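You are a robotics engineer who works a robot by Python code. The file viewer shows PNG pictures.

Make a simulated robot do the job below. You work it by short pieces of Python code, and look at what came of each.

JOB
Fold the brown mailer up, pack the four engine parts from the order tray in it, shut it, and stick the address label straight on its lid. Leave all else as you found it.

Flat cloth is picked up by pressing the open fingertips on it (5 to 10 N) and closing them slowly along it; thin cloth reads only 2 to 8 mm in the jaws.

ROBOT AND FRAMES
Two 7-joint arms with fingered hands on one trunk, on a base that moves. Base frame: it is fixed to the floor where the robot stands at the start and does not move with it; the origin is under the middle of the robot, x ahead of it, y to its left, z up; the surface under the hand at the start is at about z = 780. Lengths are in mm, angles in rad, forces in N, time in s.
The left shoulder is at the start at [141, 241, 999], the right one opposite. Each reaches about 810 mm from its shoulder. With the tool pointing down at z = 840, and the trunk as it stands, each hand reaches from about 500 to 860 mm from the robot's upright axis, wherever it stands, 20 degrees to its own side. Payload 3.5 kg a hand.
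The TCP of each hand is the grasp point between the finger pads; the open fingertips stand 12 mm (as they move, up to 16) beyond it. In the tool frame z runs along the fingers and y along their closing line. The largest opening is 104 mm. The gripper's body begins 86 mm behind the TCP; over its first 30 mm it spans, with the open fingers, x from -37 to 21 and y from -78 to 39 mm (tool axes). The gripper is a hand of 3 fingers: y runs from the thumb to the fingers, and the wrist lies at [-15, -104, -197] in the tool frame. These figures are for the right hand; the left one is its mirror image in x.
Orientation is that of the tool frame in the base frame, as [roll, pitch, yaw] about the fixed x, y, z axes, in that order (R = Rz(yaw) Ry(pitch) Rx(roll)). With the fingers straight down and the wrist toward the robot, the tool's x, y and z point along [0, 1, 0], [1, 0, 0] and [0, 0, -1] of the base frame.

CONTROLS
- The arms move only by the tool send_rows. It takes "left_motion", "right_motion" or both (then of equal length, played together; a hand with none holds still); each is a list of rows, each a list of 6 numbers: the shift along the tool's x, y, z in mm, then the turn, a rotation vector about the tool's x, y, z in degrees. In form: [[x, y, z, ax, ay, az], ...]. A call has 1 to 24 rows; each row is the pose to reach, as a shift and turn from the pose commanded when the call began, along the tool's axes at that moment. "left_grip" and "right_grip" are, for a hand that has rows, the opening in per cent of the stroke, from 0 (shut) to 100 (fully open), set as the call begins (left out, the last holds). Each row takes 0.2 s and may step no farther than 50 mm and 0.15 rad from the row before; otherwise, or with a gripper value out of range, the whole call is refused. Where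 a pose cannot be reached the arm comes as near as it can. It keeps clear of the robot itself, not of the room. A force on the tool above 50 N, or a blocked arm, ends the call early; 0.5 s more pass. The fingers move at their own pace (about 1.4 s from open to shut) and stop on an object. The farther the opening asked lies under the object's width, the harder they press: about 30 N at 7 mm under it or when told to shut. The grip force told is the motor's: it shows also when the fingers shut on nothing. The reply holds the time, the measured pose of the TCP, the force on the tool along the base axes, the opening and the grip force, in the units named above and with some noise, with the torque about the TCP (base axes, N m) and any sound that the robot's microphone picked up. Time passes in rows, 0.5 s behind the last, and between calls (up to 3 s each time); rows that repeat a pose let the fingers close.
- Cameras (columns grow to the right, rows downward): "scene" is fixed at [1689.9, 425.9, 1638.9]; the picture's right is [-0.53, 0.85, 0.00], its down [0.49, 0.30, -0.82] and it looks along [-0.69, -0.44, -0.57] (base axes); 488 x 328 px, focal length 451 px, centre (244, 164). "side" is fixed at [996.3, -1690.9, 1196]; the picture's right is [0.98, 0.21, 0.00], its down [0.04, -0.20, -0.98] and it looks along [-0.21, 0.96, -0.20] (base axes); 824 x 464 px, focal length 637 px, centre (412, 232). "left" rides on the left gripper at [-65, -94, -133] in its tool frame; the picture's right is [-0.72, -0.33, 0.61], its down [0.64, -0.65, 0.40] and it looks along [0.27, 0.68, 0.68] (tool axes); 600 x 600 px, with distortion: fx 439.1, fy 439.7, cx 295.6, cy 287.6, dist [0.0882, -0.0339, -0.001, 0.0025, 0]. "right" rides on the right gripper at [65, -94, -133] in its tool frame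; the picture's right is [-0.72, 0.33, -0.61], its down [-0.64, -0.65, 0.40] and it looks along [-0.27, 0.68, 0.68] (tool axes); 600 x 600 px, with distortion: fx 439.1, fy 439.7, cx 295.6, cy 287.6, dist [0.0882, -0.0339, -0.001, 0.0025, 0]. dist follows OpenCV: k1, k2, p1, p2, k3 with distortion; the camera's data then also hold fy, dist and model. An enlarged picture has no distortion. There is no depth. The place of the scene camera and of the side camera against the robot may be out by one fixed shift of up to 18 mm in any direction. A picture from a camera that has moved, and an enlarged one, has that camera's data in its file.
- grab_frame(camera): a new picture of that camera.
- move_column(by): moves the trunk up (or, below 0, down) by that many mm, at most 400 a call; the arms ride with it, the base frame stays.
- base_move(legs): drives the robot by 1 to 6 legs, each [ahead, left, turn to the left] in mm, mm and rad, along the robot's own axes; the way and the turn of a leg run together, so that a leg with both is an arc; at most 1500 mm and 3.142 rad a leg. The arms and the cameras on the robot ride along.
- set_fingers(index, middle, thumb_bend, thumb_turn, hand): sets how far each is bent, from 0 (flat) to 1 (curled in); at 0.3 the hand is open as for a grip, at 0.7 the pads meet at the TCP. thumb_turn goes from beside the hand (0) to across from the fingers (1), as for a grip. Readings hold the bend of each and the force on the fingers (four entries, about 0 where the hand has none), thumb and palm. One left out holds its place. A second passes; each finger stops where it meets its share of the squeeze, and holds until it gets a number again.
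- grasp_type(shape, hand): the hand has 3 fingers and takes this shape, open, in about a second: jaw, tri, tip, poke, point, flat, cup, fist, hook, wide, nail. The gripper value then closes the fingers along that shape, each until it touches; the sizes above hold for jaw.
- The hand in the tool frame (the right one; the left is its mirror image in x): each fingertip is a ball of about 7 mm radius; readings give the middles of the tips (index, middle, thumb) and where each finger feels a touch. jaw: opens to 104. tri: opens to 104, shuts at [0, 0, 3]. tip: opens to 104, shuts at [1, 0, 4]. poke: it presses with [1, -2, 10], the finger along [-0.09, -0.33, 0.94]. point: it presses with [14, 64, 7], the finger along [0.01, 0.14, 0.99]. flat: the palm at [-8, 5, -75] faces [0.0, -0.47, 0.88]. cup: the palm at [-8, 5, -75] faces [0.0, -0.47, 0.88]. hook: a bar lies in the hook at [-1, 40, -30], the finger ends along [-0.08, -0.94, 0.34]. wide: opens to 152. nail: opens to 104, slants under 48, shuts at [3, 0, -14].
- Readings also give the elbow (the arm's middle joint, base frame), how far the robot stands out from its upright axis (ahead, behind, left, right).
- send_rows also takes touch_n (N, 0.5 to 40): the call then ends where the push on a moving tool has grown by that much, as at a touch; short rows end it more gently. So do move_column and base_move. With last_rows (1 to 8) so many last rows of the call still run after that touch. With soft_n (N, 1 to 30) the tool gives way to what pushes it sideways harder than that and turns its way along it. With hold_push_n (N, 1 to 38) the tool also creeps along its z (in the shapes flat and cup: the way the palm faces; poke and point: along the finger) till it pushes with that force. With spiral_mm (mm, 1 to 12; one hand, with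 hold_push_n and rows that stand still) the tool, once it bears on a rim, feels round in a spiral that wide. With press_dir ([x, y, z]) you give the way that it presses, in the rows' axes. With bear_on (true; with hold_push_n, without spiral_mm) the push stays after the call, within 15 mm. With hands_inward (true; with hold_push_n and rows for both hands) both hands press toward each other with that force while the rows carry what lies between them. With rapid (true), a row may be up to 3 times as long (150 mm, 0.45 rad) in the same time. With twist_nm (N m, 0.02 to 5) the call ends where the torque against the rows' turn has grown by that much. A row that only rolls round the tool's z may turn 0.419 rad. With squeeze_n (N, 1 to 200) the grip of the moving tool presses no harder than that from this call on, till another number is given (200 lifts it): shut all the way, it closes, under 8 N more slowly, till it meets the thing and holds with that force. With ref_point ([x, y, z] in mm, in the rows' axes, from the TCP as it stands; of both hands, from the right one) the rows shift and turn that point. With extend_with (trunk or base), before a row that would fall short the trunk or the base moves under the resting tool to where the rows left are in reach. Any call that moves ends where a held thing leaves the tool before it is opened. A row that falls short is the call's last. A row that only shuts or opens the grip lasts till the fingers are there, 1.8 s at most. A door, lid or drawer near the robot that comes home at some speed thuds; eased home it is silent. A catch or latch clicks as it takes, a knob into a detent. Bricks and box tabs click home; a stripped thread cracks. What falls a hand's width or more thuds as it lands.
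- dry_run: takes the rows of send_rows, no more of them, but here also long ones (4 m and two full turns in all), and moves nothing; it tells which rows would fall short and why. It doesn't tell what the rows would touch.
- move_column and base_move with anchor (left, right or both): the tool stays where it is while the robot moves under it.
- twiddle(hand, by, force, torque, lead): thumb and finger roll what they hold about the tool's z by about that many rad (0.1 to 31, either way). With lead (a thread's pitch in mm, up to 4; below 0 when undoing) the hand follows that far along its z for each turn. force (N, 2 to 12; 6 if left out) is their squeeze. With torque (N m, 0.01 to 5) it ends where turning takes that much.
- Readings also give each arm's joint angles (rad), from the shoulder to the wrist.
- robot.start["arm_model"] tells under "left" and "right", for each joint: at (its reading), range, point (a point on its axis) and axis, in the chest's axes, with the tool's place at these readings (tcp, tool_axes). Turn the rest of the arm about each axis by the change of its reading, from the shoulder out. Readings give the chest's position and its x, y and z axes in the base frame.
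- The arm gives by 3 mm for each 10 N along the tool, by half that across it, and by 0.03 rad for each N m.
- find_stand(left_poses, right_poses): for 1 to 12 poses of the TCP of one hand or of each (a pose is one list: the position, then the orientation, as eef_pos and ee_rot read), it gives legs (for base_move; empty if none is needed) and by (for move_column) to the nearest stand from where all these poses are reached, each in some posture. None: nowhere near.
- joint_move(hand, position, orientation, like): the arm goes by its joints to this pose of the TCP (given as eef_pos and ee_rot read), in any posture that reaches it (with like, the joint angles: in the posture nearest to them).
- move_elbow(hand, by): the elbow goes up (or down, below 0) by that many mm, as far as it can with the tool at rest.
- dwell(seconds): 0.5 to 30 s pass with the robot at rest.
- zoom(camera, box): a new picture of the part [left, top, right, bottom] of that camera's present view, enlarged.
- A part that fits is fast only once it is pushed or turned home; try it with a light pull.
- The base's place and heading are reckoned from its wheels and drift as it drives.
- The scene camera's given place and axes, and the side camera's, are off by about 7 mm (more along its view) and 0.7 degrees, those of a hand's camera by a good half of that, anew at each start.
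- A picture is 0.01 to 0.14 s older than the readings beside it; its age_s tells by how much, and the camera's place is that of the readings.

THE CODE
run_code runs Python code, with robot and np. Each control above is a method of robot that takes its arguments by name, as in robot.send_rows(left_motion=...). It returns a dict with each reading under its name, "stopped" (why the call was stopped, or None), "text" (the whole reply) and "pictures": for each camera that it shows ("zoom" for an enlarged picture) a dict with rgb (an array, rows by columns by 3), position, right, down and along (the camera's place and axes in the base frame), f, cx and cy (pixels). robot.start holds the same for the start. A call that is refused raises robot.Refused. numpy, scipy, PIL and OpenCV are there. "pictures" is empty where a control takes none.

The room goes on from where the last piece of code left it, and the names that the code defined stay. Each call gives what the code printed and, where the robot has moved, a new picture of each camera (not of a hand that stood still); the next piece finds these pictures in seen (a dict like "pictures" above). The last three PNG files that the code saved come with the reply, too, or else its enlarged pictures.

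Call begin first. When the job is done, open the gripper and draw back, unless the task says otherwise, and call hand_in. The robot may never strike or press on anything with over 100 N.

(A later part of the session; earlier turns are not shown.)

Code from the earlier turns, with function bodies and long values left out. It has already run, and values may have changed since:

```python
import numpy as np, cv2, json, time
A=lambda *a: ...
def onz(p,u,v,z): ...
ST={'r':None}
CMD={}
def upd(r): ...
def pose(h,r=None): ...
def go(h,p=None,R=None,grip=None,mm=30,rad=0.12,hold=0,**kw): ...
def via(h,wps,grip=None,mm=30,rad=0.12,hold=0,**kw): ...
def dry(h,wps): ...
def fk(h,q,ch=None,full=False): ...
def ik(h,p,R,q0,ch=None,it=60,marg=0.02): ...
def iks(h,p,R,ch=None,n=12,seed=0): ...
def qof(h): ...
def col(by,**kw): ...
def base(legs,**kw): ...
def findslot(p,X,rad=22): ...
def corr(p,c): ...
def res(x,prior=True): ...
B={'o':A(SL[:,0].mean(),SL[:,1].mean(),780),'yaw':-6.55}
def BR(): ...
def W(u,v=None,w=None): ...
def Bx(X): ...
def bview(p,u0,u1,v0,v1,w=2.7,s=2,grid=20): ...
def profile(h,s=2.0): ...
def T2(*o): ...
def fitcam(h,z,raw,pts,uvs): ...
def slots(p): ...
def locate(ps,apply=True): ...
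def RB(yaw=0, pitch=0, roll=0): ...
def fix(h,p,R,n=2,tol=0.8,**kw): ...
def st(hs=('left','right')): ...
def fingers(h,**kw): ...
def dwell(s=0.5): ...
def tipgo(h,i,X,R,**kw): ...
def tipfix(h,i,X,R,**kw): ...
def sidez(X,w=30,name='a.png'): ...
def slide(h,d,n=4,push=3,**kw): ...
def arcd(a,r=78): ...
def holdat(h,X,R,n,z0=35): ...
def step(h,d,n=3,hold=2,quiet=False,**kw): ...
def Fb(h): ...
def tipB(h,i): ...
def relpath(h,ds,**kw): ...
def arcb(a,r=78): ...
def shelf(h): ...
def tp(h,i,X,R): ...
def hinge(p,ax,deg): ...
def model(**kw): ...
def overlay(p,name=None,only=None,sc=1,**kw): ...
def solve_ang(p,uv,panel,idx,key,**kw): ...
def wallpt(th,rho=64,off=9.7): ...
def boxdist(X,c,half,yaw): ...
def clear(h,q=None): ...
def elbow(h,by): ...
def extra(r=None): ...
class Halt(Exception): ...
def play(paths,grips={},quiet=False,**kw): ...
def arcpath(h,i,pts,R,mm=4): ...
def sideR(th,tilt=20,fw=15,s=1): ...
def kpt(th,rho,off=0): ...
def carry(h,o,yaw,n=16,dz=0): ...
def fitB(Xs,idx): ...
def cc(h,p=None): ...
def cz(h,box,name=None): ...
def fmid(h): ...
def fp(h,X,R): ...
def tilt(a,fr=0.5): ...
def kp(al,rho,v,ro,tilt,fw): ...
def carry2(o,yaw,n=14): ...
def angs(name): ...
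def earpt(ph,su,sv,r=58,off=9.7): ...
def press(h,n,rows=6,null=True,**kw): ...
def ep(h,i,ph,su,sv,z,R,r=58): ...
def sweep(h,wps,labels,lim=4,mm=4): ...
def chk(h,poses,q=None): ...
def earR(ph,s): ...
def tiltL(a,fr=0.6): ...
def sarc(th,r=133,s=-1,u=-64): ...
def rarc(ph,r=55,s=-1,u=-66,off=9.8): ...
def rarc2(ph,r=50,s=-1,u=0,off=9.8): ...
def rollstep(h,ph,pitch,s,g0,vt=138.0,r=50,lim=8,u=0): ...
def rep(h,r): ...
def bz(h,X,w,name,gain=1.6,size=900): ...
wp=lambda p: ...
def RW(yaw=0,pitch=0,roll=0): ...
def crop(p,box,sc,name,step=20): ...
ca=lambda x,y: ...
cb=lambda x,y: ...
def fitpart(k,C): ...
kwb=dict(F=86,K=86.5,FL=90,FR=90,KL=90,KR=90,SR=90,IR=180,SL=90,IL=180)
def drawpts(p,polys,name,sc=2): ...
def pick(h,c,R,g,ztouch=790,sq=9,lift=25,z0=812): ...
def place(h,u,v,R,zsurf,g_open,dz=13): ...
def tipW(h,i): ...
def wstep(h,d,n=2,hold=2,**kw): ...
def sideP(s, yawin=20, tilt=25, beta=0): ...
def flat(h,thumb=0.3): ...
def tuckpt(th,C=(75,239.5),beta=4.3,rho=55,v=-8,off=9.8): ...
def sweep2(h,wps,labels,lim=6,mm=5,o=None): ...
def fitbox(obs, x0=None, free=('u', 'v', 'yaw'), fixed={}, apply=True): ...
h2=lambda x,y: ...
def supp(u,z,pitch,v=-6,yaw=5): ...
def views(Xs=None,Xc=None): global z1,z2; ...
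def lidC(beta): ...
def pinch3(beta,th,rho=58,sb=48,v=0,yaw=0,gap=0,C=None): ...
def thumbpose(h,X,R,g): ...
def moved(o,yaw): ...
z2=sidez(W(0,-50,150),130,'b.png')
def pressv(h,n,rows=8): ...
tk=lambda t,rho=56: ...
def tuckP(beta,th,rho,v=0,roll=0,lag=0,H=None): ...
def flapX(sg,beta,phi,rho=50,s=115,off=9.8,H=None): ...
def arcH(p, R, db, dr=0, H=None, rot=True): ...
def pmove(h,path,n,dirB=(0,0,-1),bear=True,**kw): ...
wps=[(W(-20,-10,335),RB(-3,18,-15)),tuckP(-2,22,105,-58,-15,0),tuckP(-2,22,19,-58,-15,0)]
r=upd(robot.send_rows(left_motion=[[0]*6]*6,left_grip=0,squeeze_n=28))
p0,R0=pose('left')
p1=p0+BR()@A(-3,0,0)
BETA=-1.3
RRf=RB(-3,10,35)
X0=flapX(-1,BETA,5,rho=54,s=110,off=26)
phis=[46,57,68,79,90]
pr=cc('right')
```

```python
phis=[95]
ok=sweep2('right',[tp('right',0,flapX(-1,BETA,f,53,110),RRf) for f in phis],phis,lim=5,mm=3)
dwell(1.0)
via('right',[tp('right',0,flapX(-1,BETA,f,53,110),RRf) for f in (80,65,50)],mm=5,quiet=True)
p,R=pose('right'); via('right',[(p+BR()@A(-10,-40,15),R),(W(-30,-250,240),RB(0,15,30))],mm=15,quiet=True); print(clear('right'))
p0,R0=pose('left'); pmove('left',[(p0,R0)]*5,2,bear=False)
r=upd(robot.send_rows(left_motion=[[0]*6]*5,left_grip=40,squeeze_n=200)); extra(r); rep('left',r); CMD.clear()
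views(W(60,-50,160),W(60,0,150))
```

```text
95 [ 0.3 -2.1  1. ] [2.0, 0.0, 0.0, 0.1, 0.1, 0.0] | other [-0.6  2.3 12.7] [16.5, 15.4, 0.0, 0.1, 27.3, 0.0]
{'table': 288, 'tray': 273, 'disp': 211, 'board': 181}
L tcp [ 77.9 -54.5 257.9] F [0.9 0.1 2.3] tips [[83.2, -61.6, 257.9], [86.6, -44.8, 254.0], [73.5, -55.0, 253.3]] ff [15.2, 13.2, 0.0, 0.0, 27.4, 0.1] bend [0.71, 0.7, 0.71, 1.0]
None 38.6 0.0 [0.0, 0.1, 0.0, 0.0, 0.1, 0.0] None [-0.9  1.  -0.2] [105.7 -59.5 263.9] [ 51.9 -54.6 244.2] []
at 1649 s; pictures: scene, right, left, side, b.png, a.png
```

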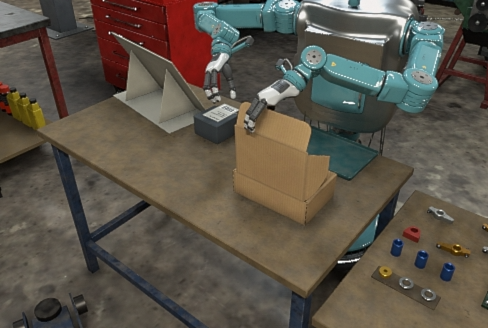

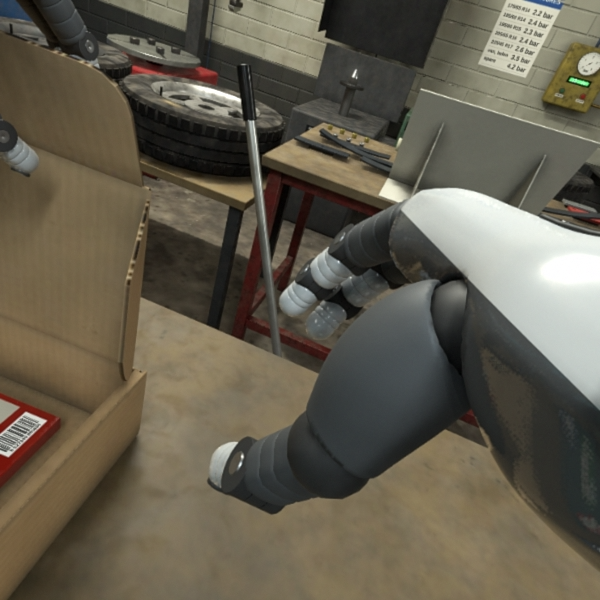

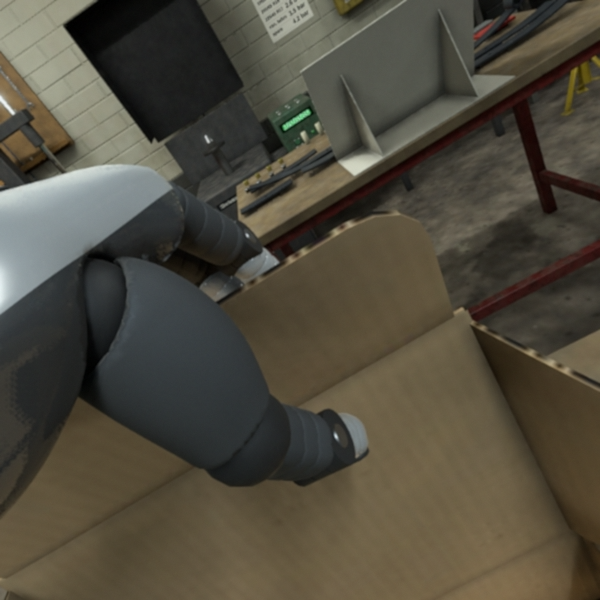

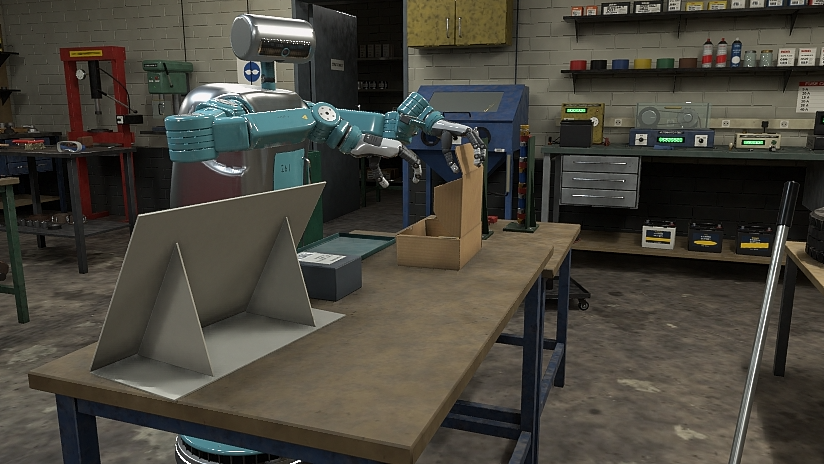

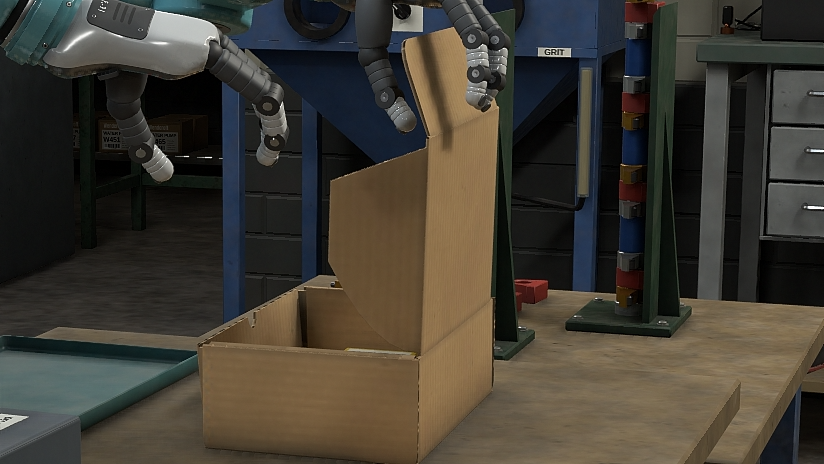

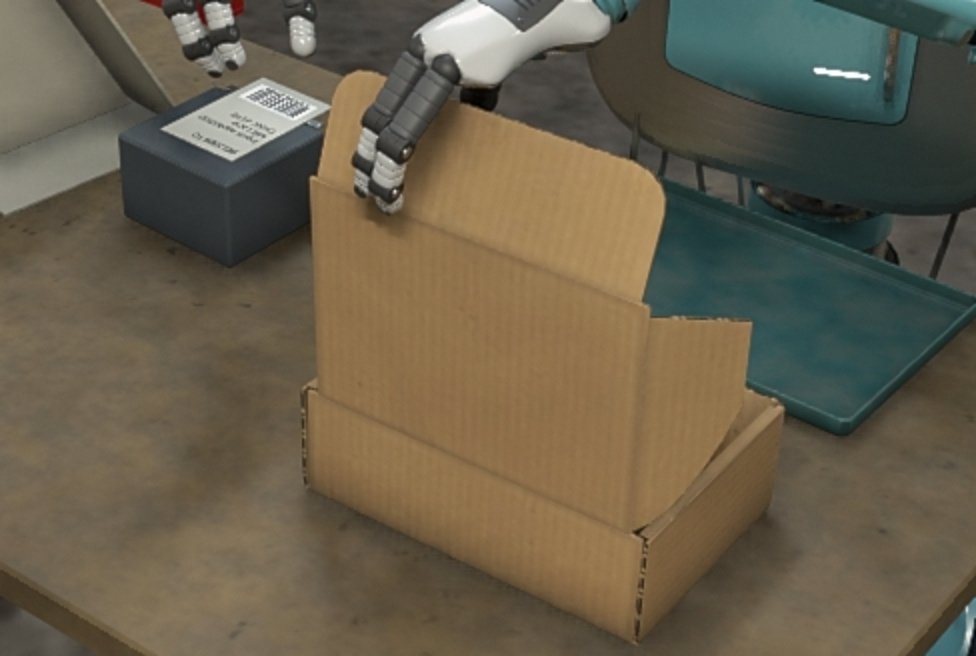

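```python
def knee(th,lam=4,rho=56,v=5,roll=-25,lag=0):
    t=np.radians(th); beta=lam-np.degrees(np.arctan2(rho*np.sin(t),162+rho*np.cos(t)))
    return tuckP(beta,th,rho,v,roll,lag)
for roll in (-15,-30,-45):
    print(roll); chk('left',[knee(22,roll=roll),knee(40,roll=roll),knee(60,roll=roll,lag=2),knee(80,roll=roll,lag=5),knee(100,roll=roll,lag=10)])
CMD.clear(); dry('left',[knee(22,roll=-30),knee(40,roll=-30),knee(60,roll=-30,lag=2),knee(80,roll=-30,lag=5),knee(100,roll=-30,lag=10)])
```

```text
-15
  err 0.1 q [1.65, 0.44, -1.22, 1.7, 0.72, -1.22, 1.2] marg 0.79 {'table': 301, 'tray': 291, 'disp': 450, 'board': 568}
  err 0.0 q [1.55, 0.5, -1.27, 1.85, 0.37, -1.13, 1.35] marg 0.66 {'table': 274, 'tray': 278, 'disp': 427, 'board': 562}
  err 0.0 q [1.41, 0.53, -1.31, 1.92, -0.06, -1.06, 1.5] marg 0.59 {'table': 237, 'tray': 231, 'disp': 401, 'board': 557}
  err 0.0 q [1.25, 0.52, -1.33, 1.88, -0.53, -0.97, 1.67] marg 0.63 {'table': 194, 'tray': 174, 'disp': 376, 'board': 552}
  err 0.0 q [1.1, 0.48, -1.32, 1.74, -1.04, -0.92, 1.93] marg 0.77 {'table': 144, 'tray': 114, 'disp': 356, 'board': 548}
-30
  err 0.0 q [1.54, 0.54, -1.14, 1.71, 0.81, -0.97, 1.2] marg 0.8 {'table': 276, 'tray': 283, 'disp': 468, 'board': 598}
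  err 0.0 q [1.41, 0.59, -1.14, 1.84, 0.45, -0.83, 1.33] marg 0.68 {'table': 246, 'tray': 263, 'disp': 448, 'board': 593}
  err 0.0 q [1.21, 0.58, -1.08, 1.88, 0.01, -0.69, 1.44] marg 0.64 {'table': 199, 'tray': 213, 'disp': 426, 'board': 589}
  err 0.0 q [0.96, 0.51, -0.93, 1.82, -0.49, -0.47, 1.55] marg 0.69 {'table': 137, 'tray': 152, 'disp': 404, 'board': 585}
  err 0.1 q [0.59, 0.15, -0.46, 1.67, -1.2, 0.03, 1.7] marg 0.56 {'table': 69, 'tray': 57, 'disp': 387, 'board': 582}
-45
  err 0.1 q [1.44, 0.61, -1.1, 1.68, 0.97, -0.68, 1.15] marg 0.83 {'table': 258, 'tray': 277, 'disp': 481, 'board': 624}
  err 0.0 q [1.3, 0.63, -1.05, 1.75, 0.63, -0.5, 1.22] marg 0.76 {'table': 225, 'tray': 247, 'disp': 464, 'board': 620}
  err 0.2 q [1.09, 0.59, -0.93, 1.75, 0.28, -0.31, 1.24] marg 0.76 {'table': 176, 'tray': 199, 'disp': 445, 'board': 617}
  err 0.0 q [0.88, 0.47, -0.76, 1.67, -0.01, -0.05, 1.18] marg 0.85 {'table': 122, 'tray': 146, 'disp': 428, 'board': 614}
  err 0.0 q [0.74, 0.32, -0.6, 1.5, -0.18, 0.28, 1.04] marg 0.72 {'table': 90, 'tray': 96, 'disp': 414, 'board': 613}
every row is in reach
left fingertips at the last pose, as now bent (base frame): [[789.0, -25.0, 1049.0], [799.0, -12.0, 1046.0], [776.0, -18.0, 994.0]]
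at 1649 s; pictures: scene, side
```

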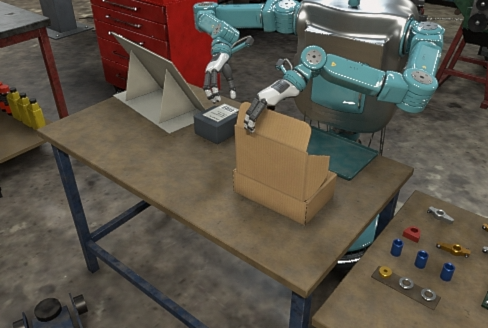

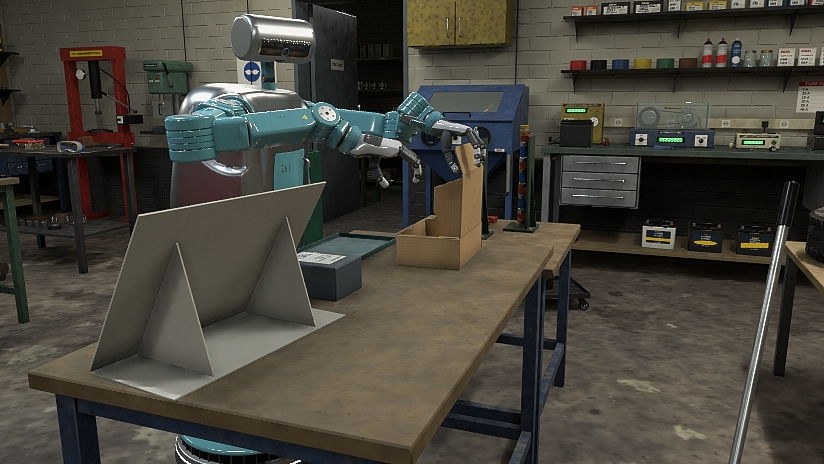

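```python
CMD.clear()
via('left',[tuckP(-1.5,22,58,-50,-15),knee(22,v=0,roll=-15,rho=57)],mm=6,hold=1,quiet=True)
r=upd(robot.send_rows(left_motion=[[0]*6]*6,left_grip=0,squeeze_n=28)); extra(r); rep('left',r); CMD.clear()
for th in (28,34,40,47):
    go('left',*knee(th,v=0,roll=-15,rho=56),mm=2,rad=0.035,hold=1,quiet=True); print(th,Bx(pose('left')[0]),Fb('left'),ST['r']['left_finger forces'])
    if np.linalg.norm(Fb('left'))>20: break
views(W(60,-50,160),W(60,0,150))
```

```text
None 0.0 28.3 [17.6, 10.1, 0.0, 0.1, 27.5, 0.0] [[-6.5, -1.8, 4.1], [12.9, -0.5, 3.1], [0.1, -4.2, 3.5]] [ 0.4 -0.5 -0.5] [ 73.3  -8.  295.6] [ 62.   -2.2 290.9] []
28 [ 63.5   0.3 297.7] [ 0.5 -0.8  2. ] [18.5, 9.9, 0.0, 0.0, 27.7, 0.0]
34 [ 62.1   0.6 295.8] [-0.7 -1.2  2.2] [19.0, 9.8, 0.0, 0.1, 27.8, 0.0]
40 [ 62.4   0.3 293.3] [-0.8 -0.2  5. ] [19.2, 10.9, 0.0, 0.0, 28.2, 0.0]
47 [ 63.8   2.2 290.7] [-1.2 -0.5  6.4] [19.6, 11.6, 0.0, 0.1, 28.6, 0.0]
at 1660 s; pictures: scene, left, side, b.png, a.png
```

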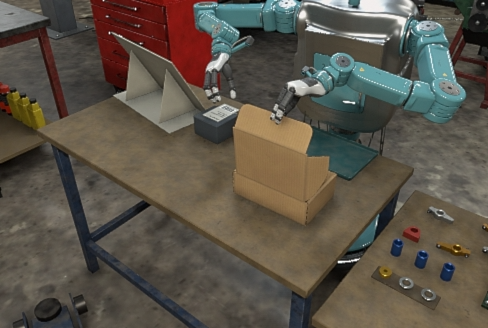

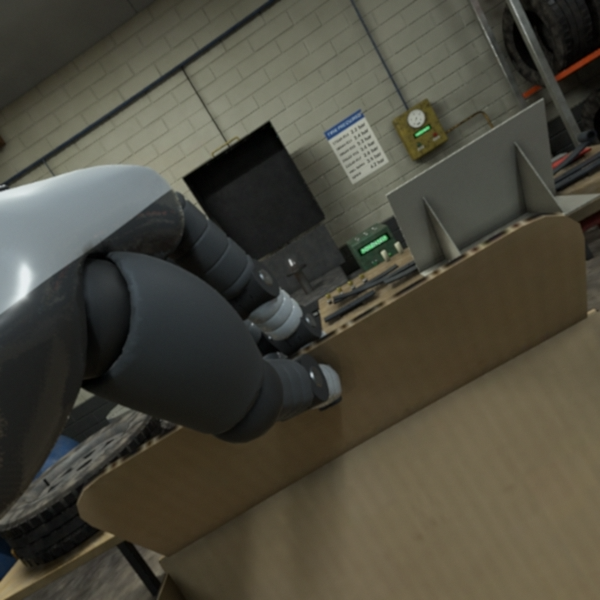

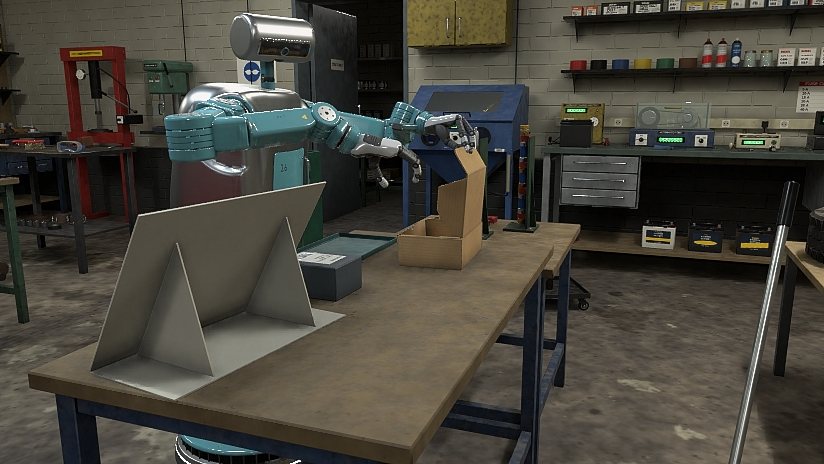

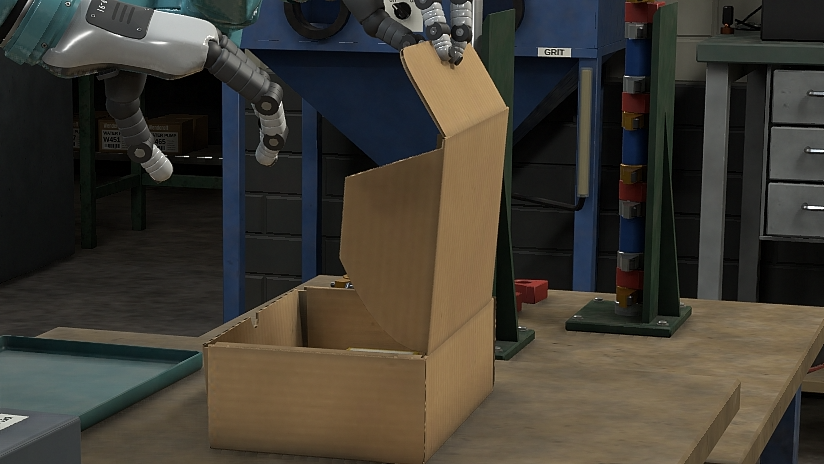

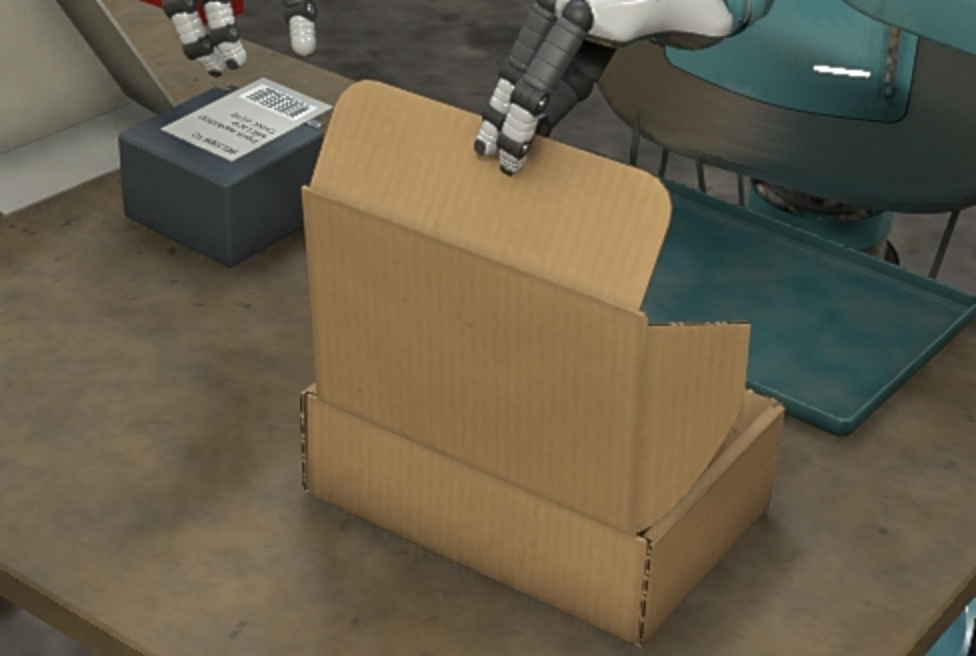

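```python
for th,lam,lag in ((54,3,0),(62,2,1),(70,1,2),(78,1,3),(85,0.5,4)):
    go('left',*knee(th,lam=lam,v=0,roll=-15,rho=56,lag=lag),mm=2.5,rad=0.04,hold=1,quiet=True); print(th,Bx(pose('left')[0]),Fb('left'),ST['r']['left_finger forces'],ST['r']['left_elbow'])
    if np.linalg.norm(Fb('left'))>16: break
print(clear('left'),np.round(qof('left'),2))
views(W(60,-50,150),W(60,0,130))
```

```text
54 [ 66.8   0.5 287.6] [-0.7 -1.   8. ] [20.3, 12.1, 0.0, 0.0, 28.0, 0.0] [498.4, 332.0, 1072.4]
62 [ 69.8   0.7 282.3] [0.2 0.8 8.7] [21.9, 13.0, 0.0, 0.0, 29.7, 0.0] [494.3, 328.8, 1059.6]
70 [ 72.    1.9 277.6] [-1.1 -1.4  8.5] [21.7, 13.5, 0.0, 0.1, 29.9, 0.0] [491.6, 331.7, 1049.5]
78 [ 73.2   1.4 269.7] [ 0.2 -0.4  6.9] [21.7, 13.3, 0.1, 0.0, 29.5, 0.0] [485.9, 332.5, 1028.8]
85 [ 75.2   1.5 262.6] [-0.3 -0.7  6. ] [22.1, 12.2, 0.0, 0.0, 28.9, 0.0] [476.2, 326.3, 1012.3]
{'table': 184, 'tray': 167, 'disp': 372, 'board': 548} [ 1.2  0.5 -1.3  1.8 -0.6 -0.9  1.7]
at 1666 s; pictures: scene, left, side, b.png, a.png
```

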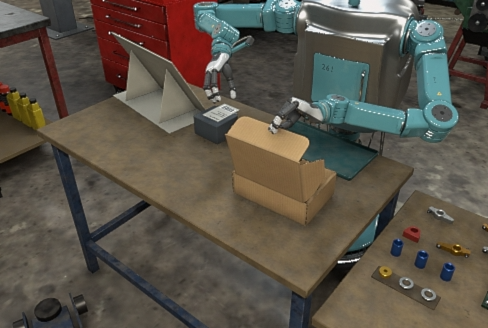

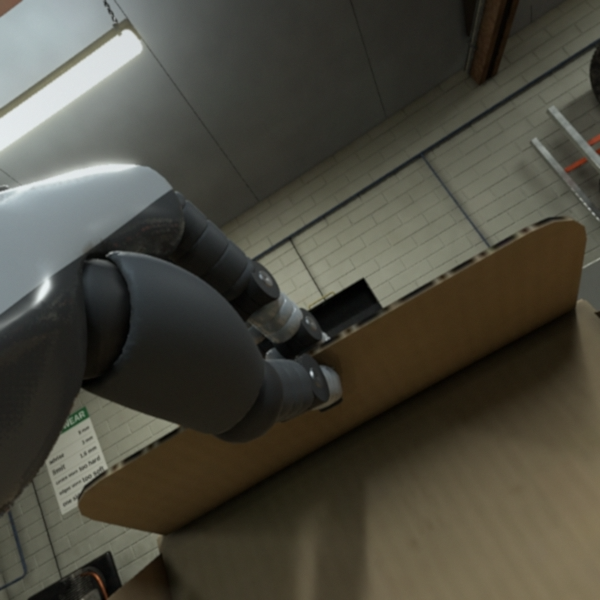

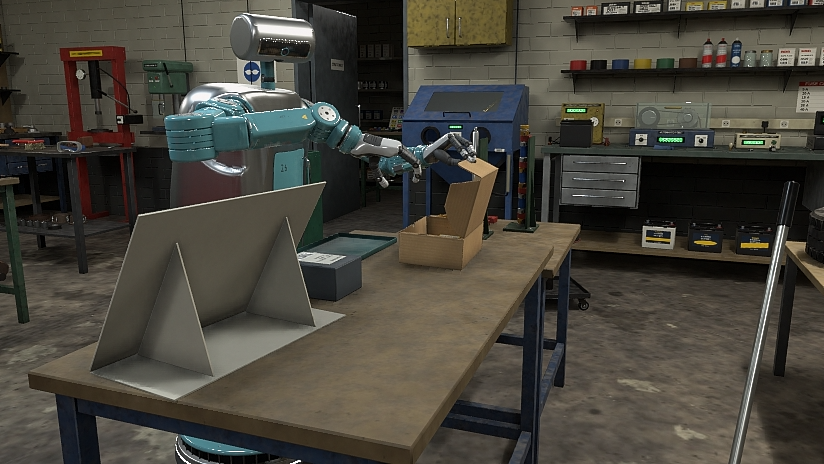

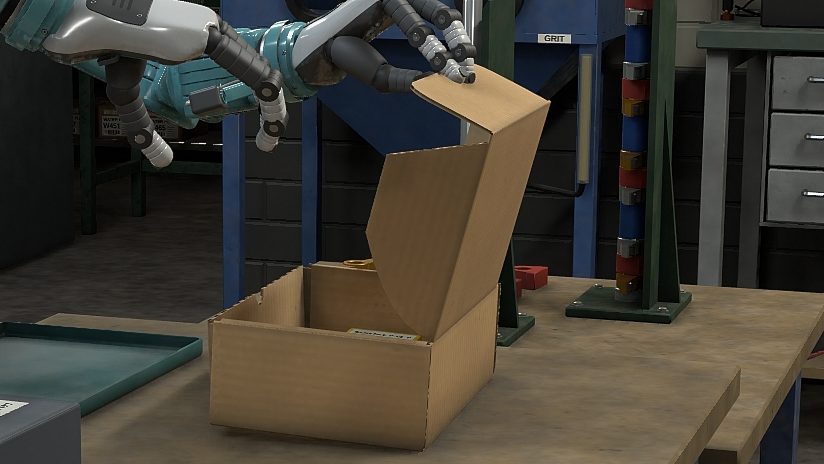

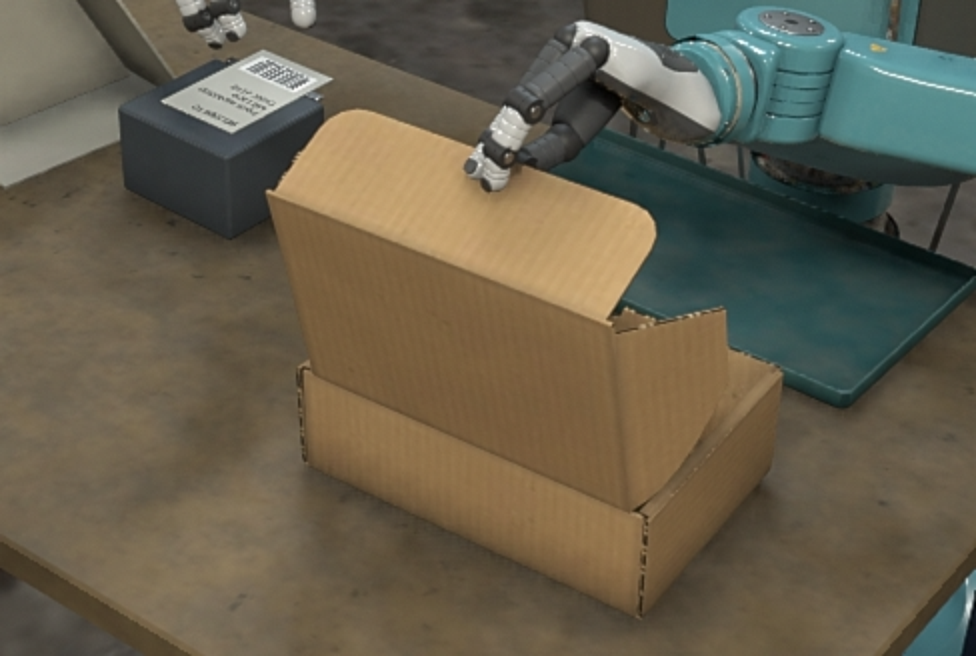

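```python
for th,lam,lag in ((87,-4,4),(94,-5,5),(101,-5,6)):
    go('left',*knee(th,lam=lam,v=0,roll=-15,rho=56,lag=lag),mm=2.5,rad=0.04,hold=1,quiet=True); print(th,Bx(pose('left')[0]),Fb('left'),ST['r']['left_finger forces'],ST['r']['left_elbow'])
    if np.linalg.norm(Fb('left'))>16: break
print(clear('left'),np.round(qof('left'),2))
views(W(60,-50,150),W(60,0,130))
```

```text
87 [ 89.2   0.2 259.7] [-0.1 -0.9  5.6] [22.1, 12.5, 0.0, 0.0, 29.5, 0.0] [483.6, 320.0, 1020.2]
94 [ 90.7   0.6 252. ] [-0.9 -1.7  4.9] [22.3, 8.5, 0.1, 0.0, 26.6, 0.1] [479.4, 318.0, 1006.9]
101 [ 89.7   0.9 245.9] [-0.3 -1.1  4. ] [21.5, 10.7, 0.0, 0.0, 27.6, 0.0] [471.2, 315.1, 988.6]
{'table': 163, 'tray': 131, 'disp': 358, 'board': 546} [ 1.1  0.5 -1.3  1.7 -0.9 -0.9  1.9]
at 1670 s; pictures: scene, left, side, b.png, a.png
```

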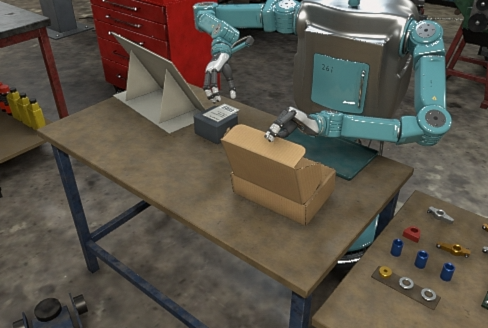

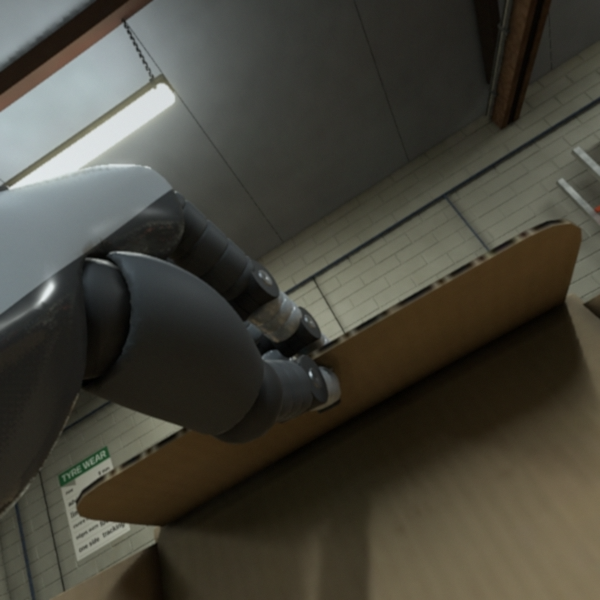

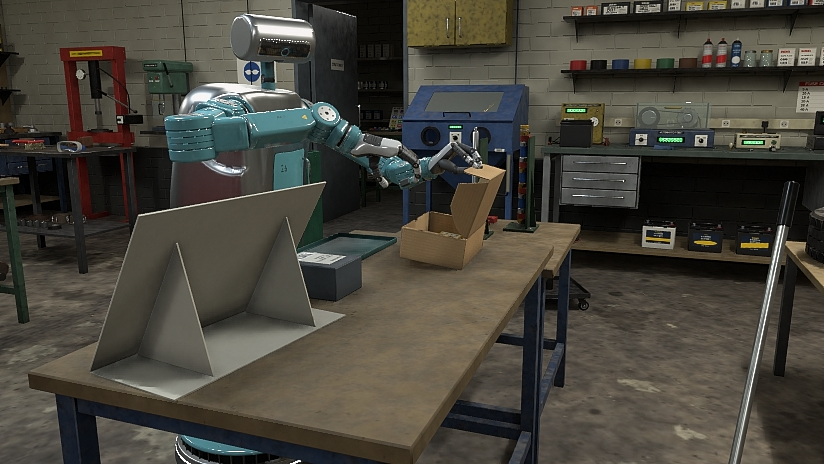

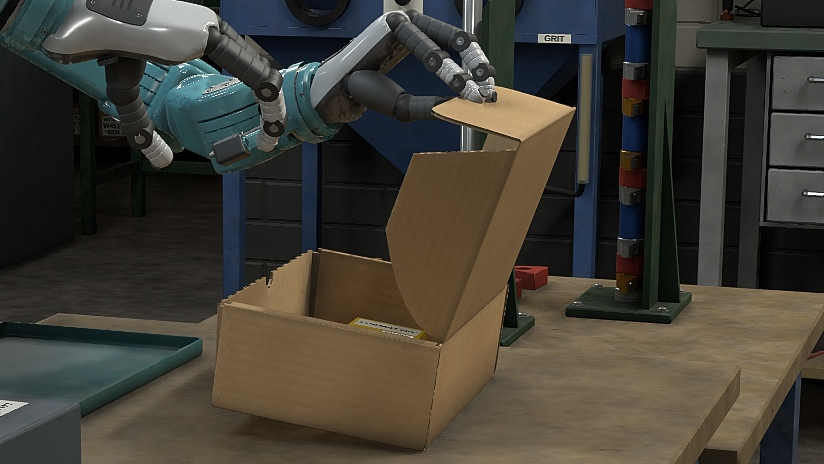

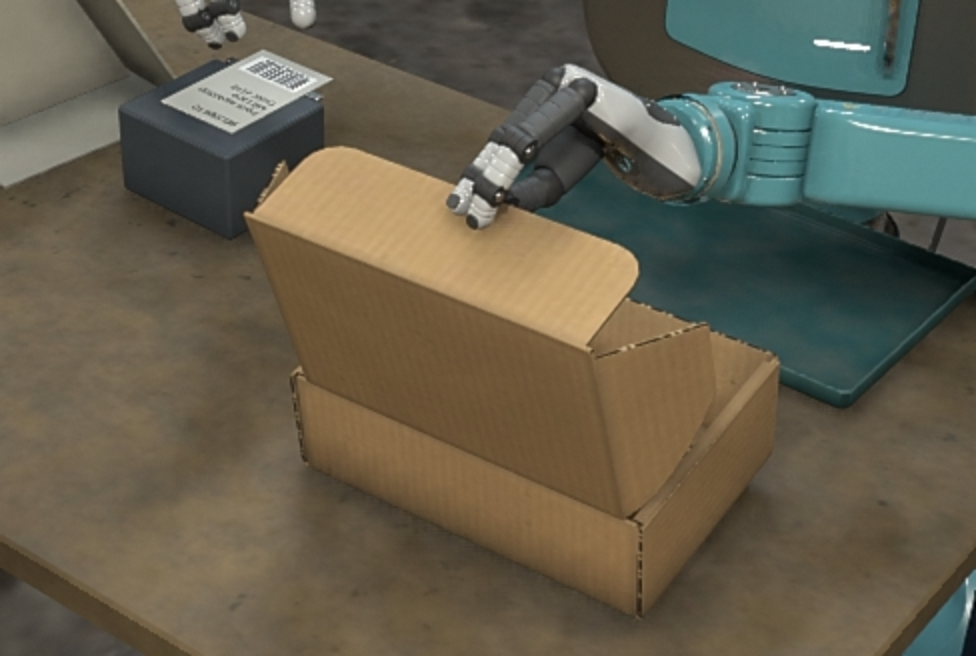

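```python
def onv(p,x,y,v):
    X0_=onz(p,x,y,780.); c=A(p['position']); a=Bx(c); 
    X1_=onz(p,x,y,1100.); 
    d=(A(p['along'])+A(p['right'])*(x-p['cx'])/p['f']+A(p['down'])*(y-p['cy'])/p['f'])@BR()
    a=(c-B['o'])@BR(); return (a+d*(v-a[1])/d[1])
def angs(H_,C_,T_):
    H_=onv(z2,*H_,-115.5); C_=onv(z2,*C_,-115.5); T_=onv(z2,*T_,-110)
    b=np.degrees(np.arctan2(-(C_-H_)[0],(C_-H_)[2])); t=np.degrees(np.arctan2(-(T_-C_)[0],(T_-C_)[2]))%360
    print('H',H_.round(1),'C',C_.round(1),'beta',round(b,1),'theta',round(t-b,1))
angs((443,341),(521,141),(445,117))
for th,lam,lag in ((101,0,8),(101,5,12),(101,9,15)):
    go('left',*knee(th,lam=lam,v=0,roll=-15,rho=56,lag=lag),mm=2.5,rad=0.04,hold=1,quiet=True); print(th,Bx(pose('left')[0]),Fb('left'),ST['r']['left_finger forces'],ST['r']['left_elbow'])
print(clear('left'),np.round(qof('left'),2))
views(W(60,-50,150),W(60,0,130))
```

```text
H [ 101.6 -115.5   83.2] C [ 156.2 -115.5  232.2] beta -20.1 theta 95.8
101 [ 76.    0.8 245.5] [0.3 0.  4.8] [21.4, 10.9, 0.0, 0.0, 28.0, 0.0] [462.6, 319.6, 981.5]
101 [ 64.5   0.7 244.2] [-0.4 -1.4  4.8] [20.6, 12.3, 0.0, 0.0, 27.9, 0.1] [459.0, 322.6, 984.8]
101 [ 50.4   1.1 243.2] [ 0.1 -1.1  4.9] [20.4, 13.5, 0.1, 0.0, 28.4, 0.2] [452.8, 327.9, 972.1]
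{'table': 142, 'tray': 110, 'disp': 350, 'board': 542} [ 1.1  0.5 -1.3  1.8 -1.1 -0.9  1.9]
at 1675 s; pictures: scene, left, side, b.png, a.png
```

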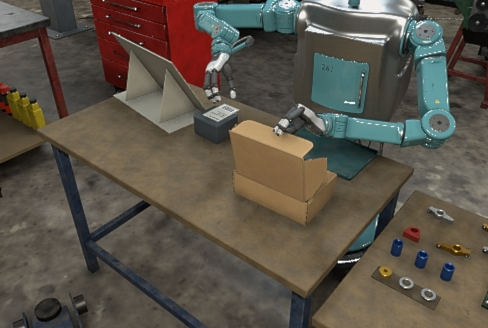

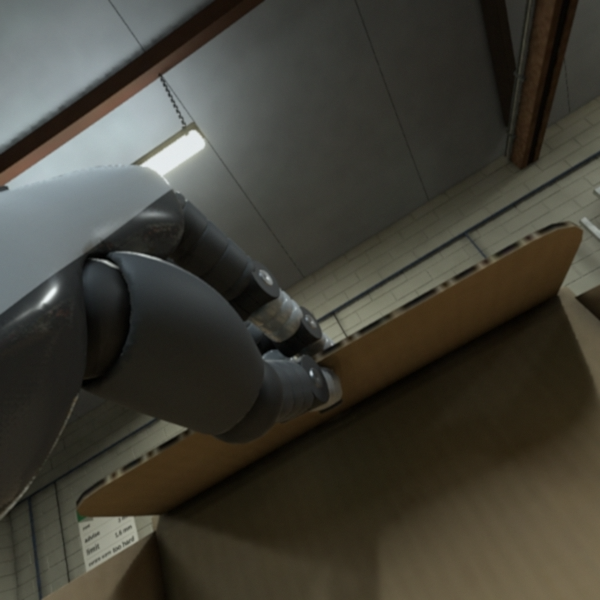

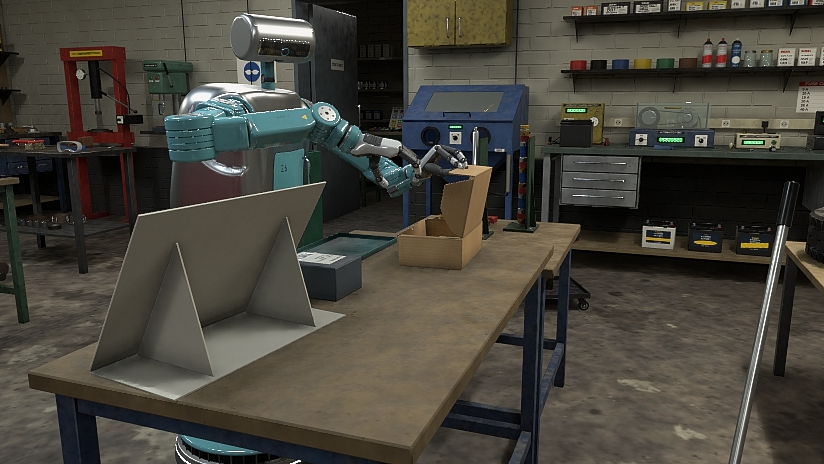

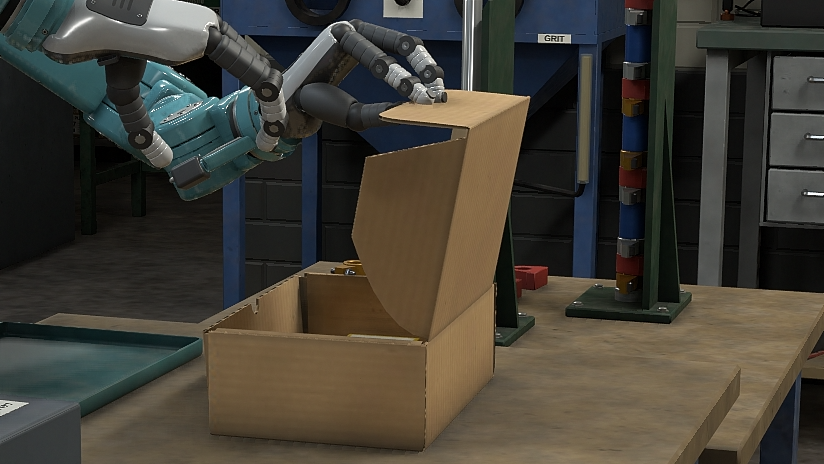

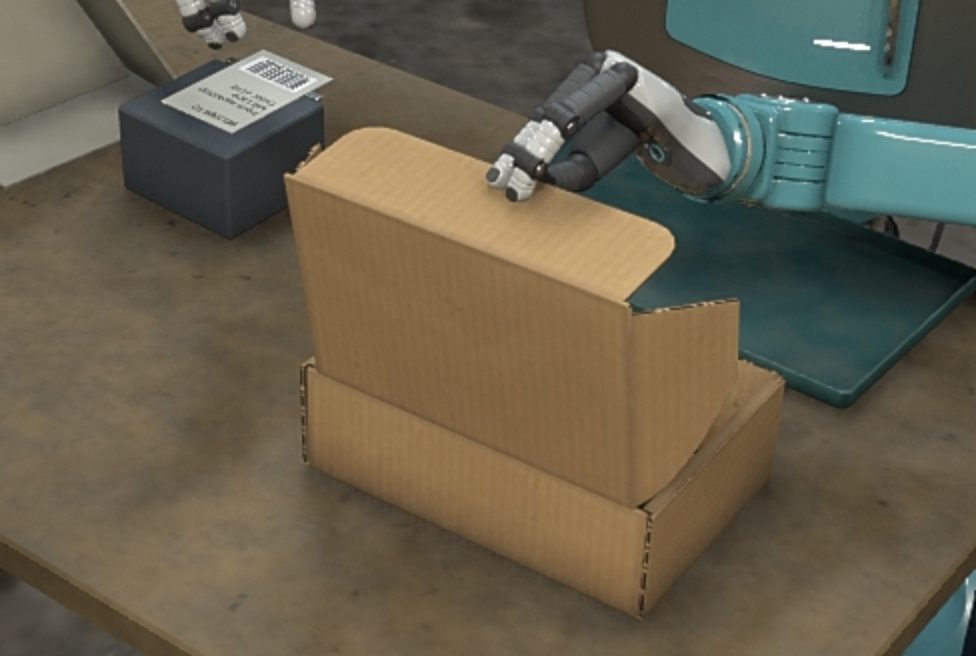

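```python
angs((429,341),(469,127),(390,119))
go('left',*knee(105,lam=11,v=0,roll=-15,rho=56,lag=19),mm=2.5,rad=0.04,hold=5,quiet=True); print(Bx(pose('left')[0]),Fb('left'))
zz=sidez(W(60,-50,150),120,'c.png')
for th,lam,lag in ((98,12,17),(91,13,14),(84,14,10),(77,15,7)):
    go('left',*knee(th,lam=lam,v=0,roll=-15,rho=56,lag=lag),mm=2.5,rad=0.04,hold=4,quiet=True); print(th,Bx(pose('left')[0]),Fb('left'),ST['r']['left_finger forces'],ST['r']['left_elbow'])
r=upd(robot.send_rows(left_motion=[[0]*6]*5,left_grip=40,squeeze_n=200)); extra(r); rep('left',r); CMD.clear()
views(W(60,-50,150),W(60,0,130))
```

```text
H [  91.  -115.5   82.4] C [ 118.3 -115.5  240.9] beta -9.8 theta 96.8
[ 46.6   0.5 239.5] [-0.3 -2.1  6.1]
98 [ 40.8   1.1 243.8] [ 0.  -0.9  5.5] [19.8, 13.4, 0.0, 0.1, 28.2, 0.1] [451.3, 330.4, 978.7]
91 [ 37.6   1.7 250.7] [-0.1 -1.   2.5] [19.1, 11.2, 0.0, 0.1, 27.8, 0.0] [451.9, 334.4, 985.9]
84 [ 34.9   0.7 255.1] [-0.7  1.4  2.2] [18.2, 11.0, 0.0, 0.0, 27.5, 0.0] [454.9, 336.5, 984.3]
77 [ 31.7   1.3 259.9] [-0.4  1.   0.4] [17.1, 10.3, 0.1, 0.1, 26.9, 0.0] [458.6, 338.9, 991.0]
None 41.6 0.1 [0.0, 0.1, 0.1, 0.1, 0.0, 0.1] None [-0.4  0.3  0.5] [ 42.2  -5.6 283.5] [ 21.8  -0.4 230.9] []
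at 1685 s; pictures: scene, left, side, c.png, b.png, a.png
```

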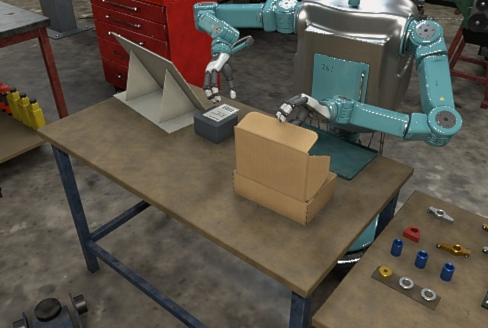

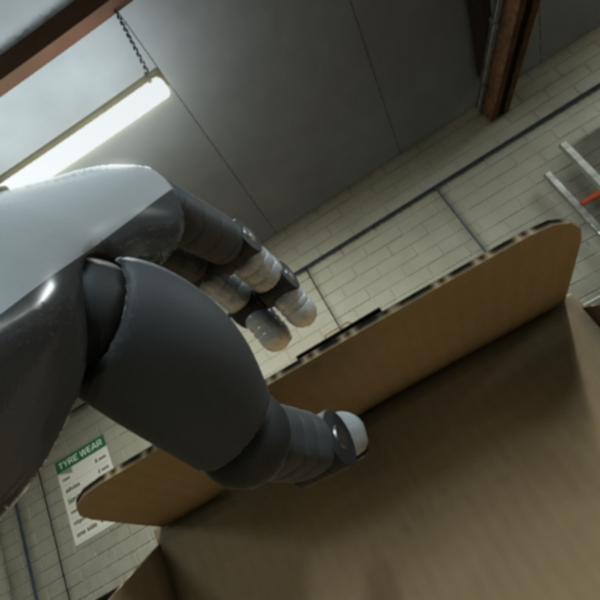

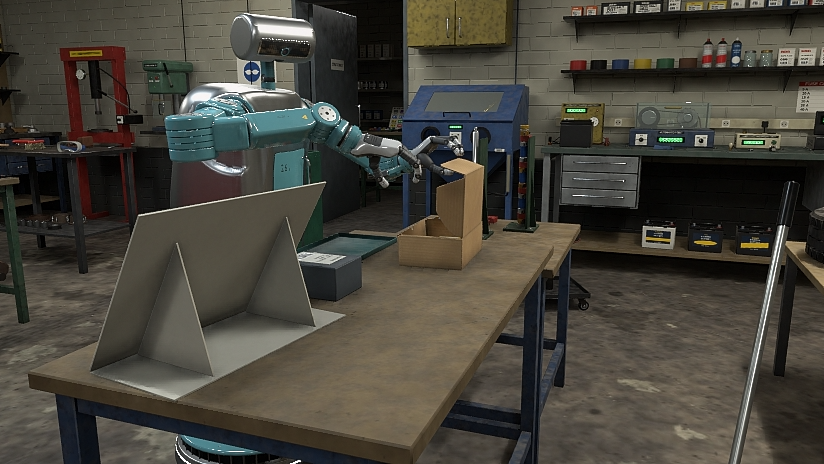

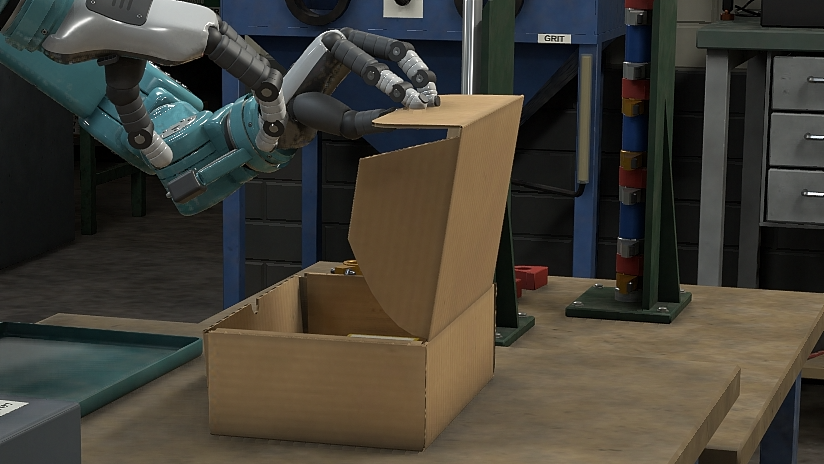

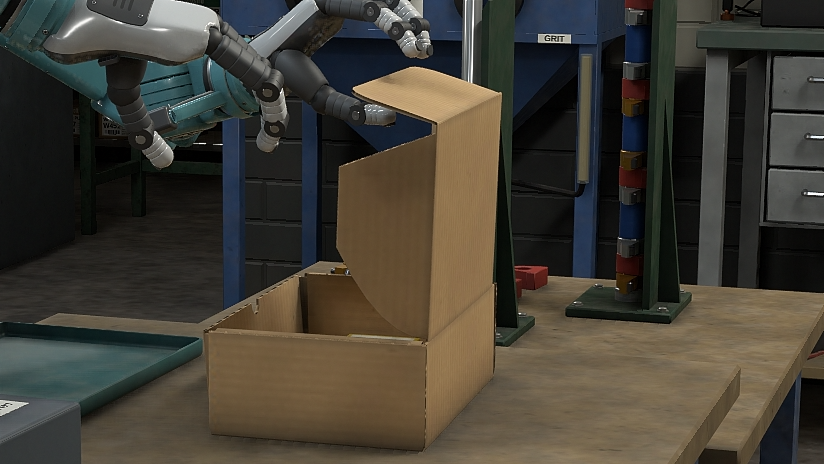

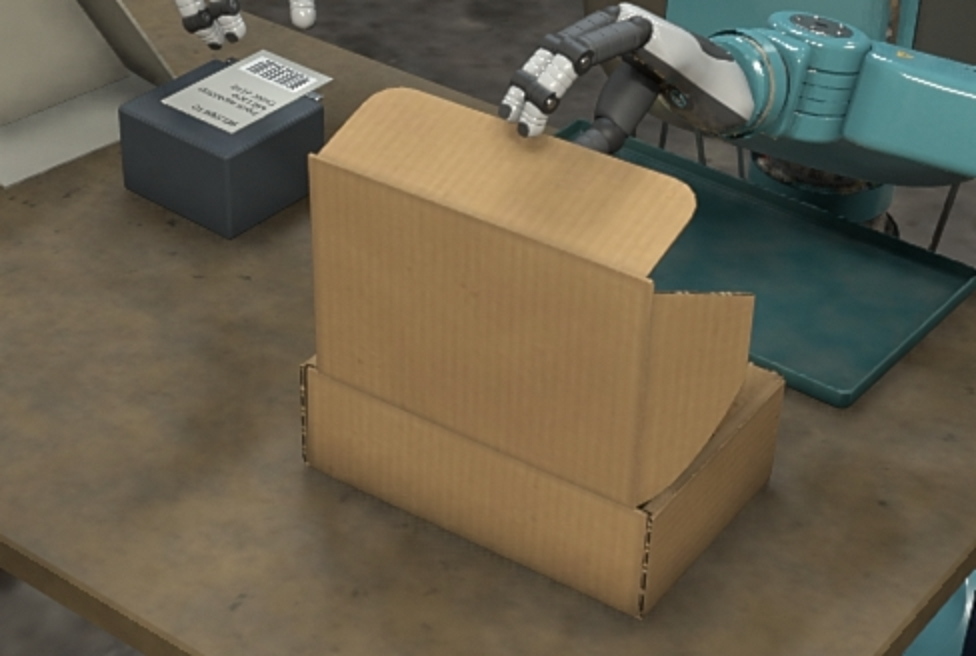

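```python
p,R=pose('left'); CMD.clear()
t=np.radians(70); p1=p+BR()@A(-50*np.sin(t),10,50*np.cos(t))
RLf=RB(3,10,-35); RRf=RB(-3,10,35)
wps=[(p1,R),(W(-35,110,290),RB(0,45,-22)),(W(-25,215,245),RLf)]
chk('left',wps)
via('left',wps,mm=12,rad=0.08,quiet=True); go('left',grip=62,hold=4,quiet=True)
print(ST['r']['left_elbow'],np.round(qof('left'),2))
go('right',W(-25,-215,245),RRf,mm=12,hold=1)
views(W(30,-50,140),W(40,0,120))
```

```text
err 0.0 q [1.07, 0.62, -1.29, 2.2, -0.73, -1.1, 1.59] marg 0.31 {'table': 170, 'tray': 160, 'disp': 377, 'board': 559}
  err 0.0 q [1.27, 1.07, -1.15, 2.36, 0.11, -0.86, 1.55] marg 0.16 {'table': 274, 'tray': 257, 'disp': 507, 'board': 682}
  err 0.1 q [1.58, 1.25, -1.34, 1.91, 1.49, -0.66, 0.8] marg 0.61 {'table': 295, 'tray': 305, 'disp': 593, 'board': 782}
[360.7, 490.0, 1134.7] [ 1.5  1.2 -1.3  1.9  1.4 -0.7  0.8]
R tcp [ -25.9 -214.3  244.9] F [0.8 0.9 0.9] tips [[13.3, -208.8, 252.4], [13.8, -222.8, 242.7], [-65.0, -210.4, 235.1]] ff [0.0, 0.0, 0.0, 0.1, 0.0, 0.1] bend [0.45, 0.45, 0.47, 1.0]
at 1693 s; pictures: scene, right, left, side, b.png, a.png
```

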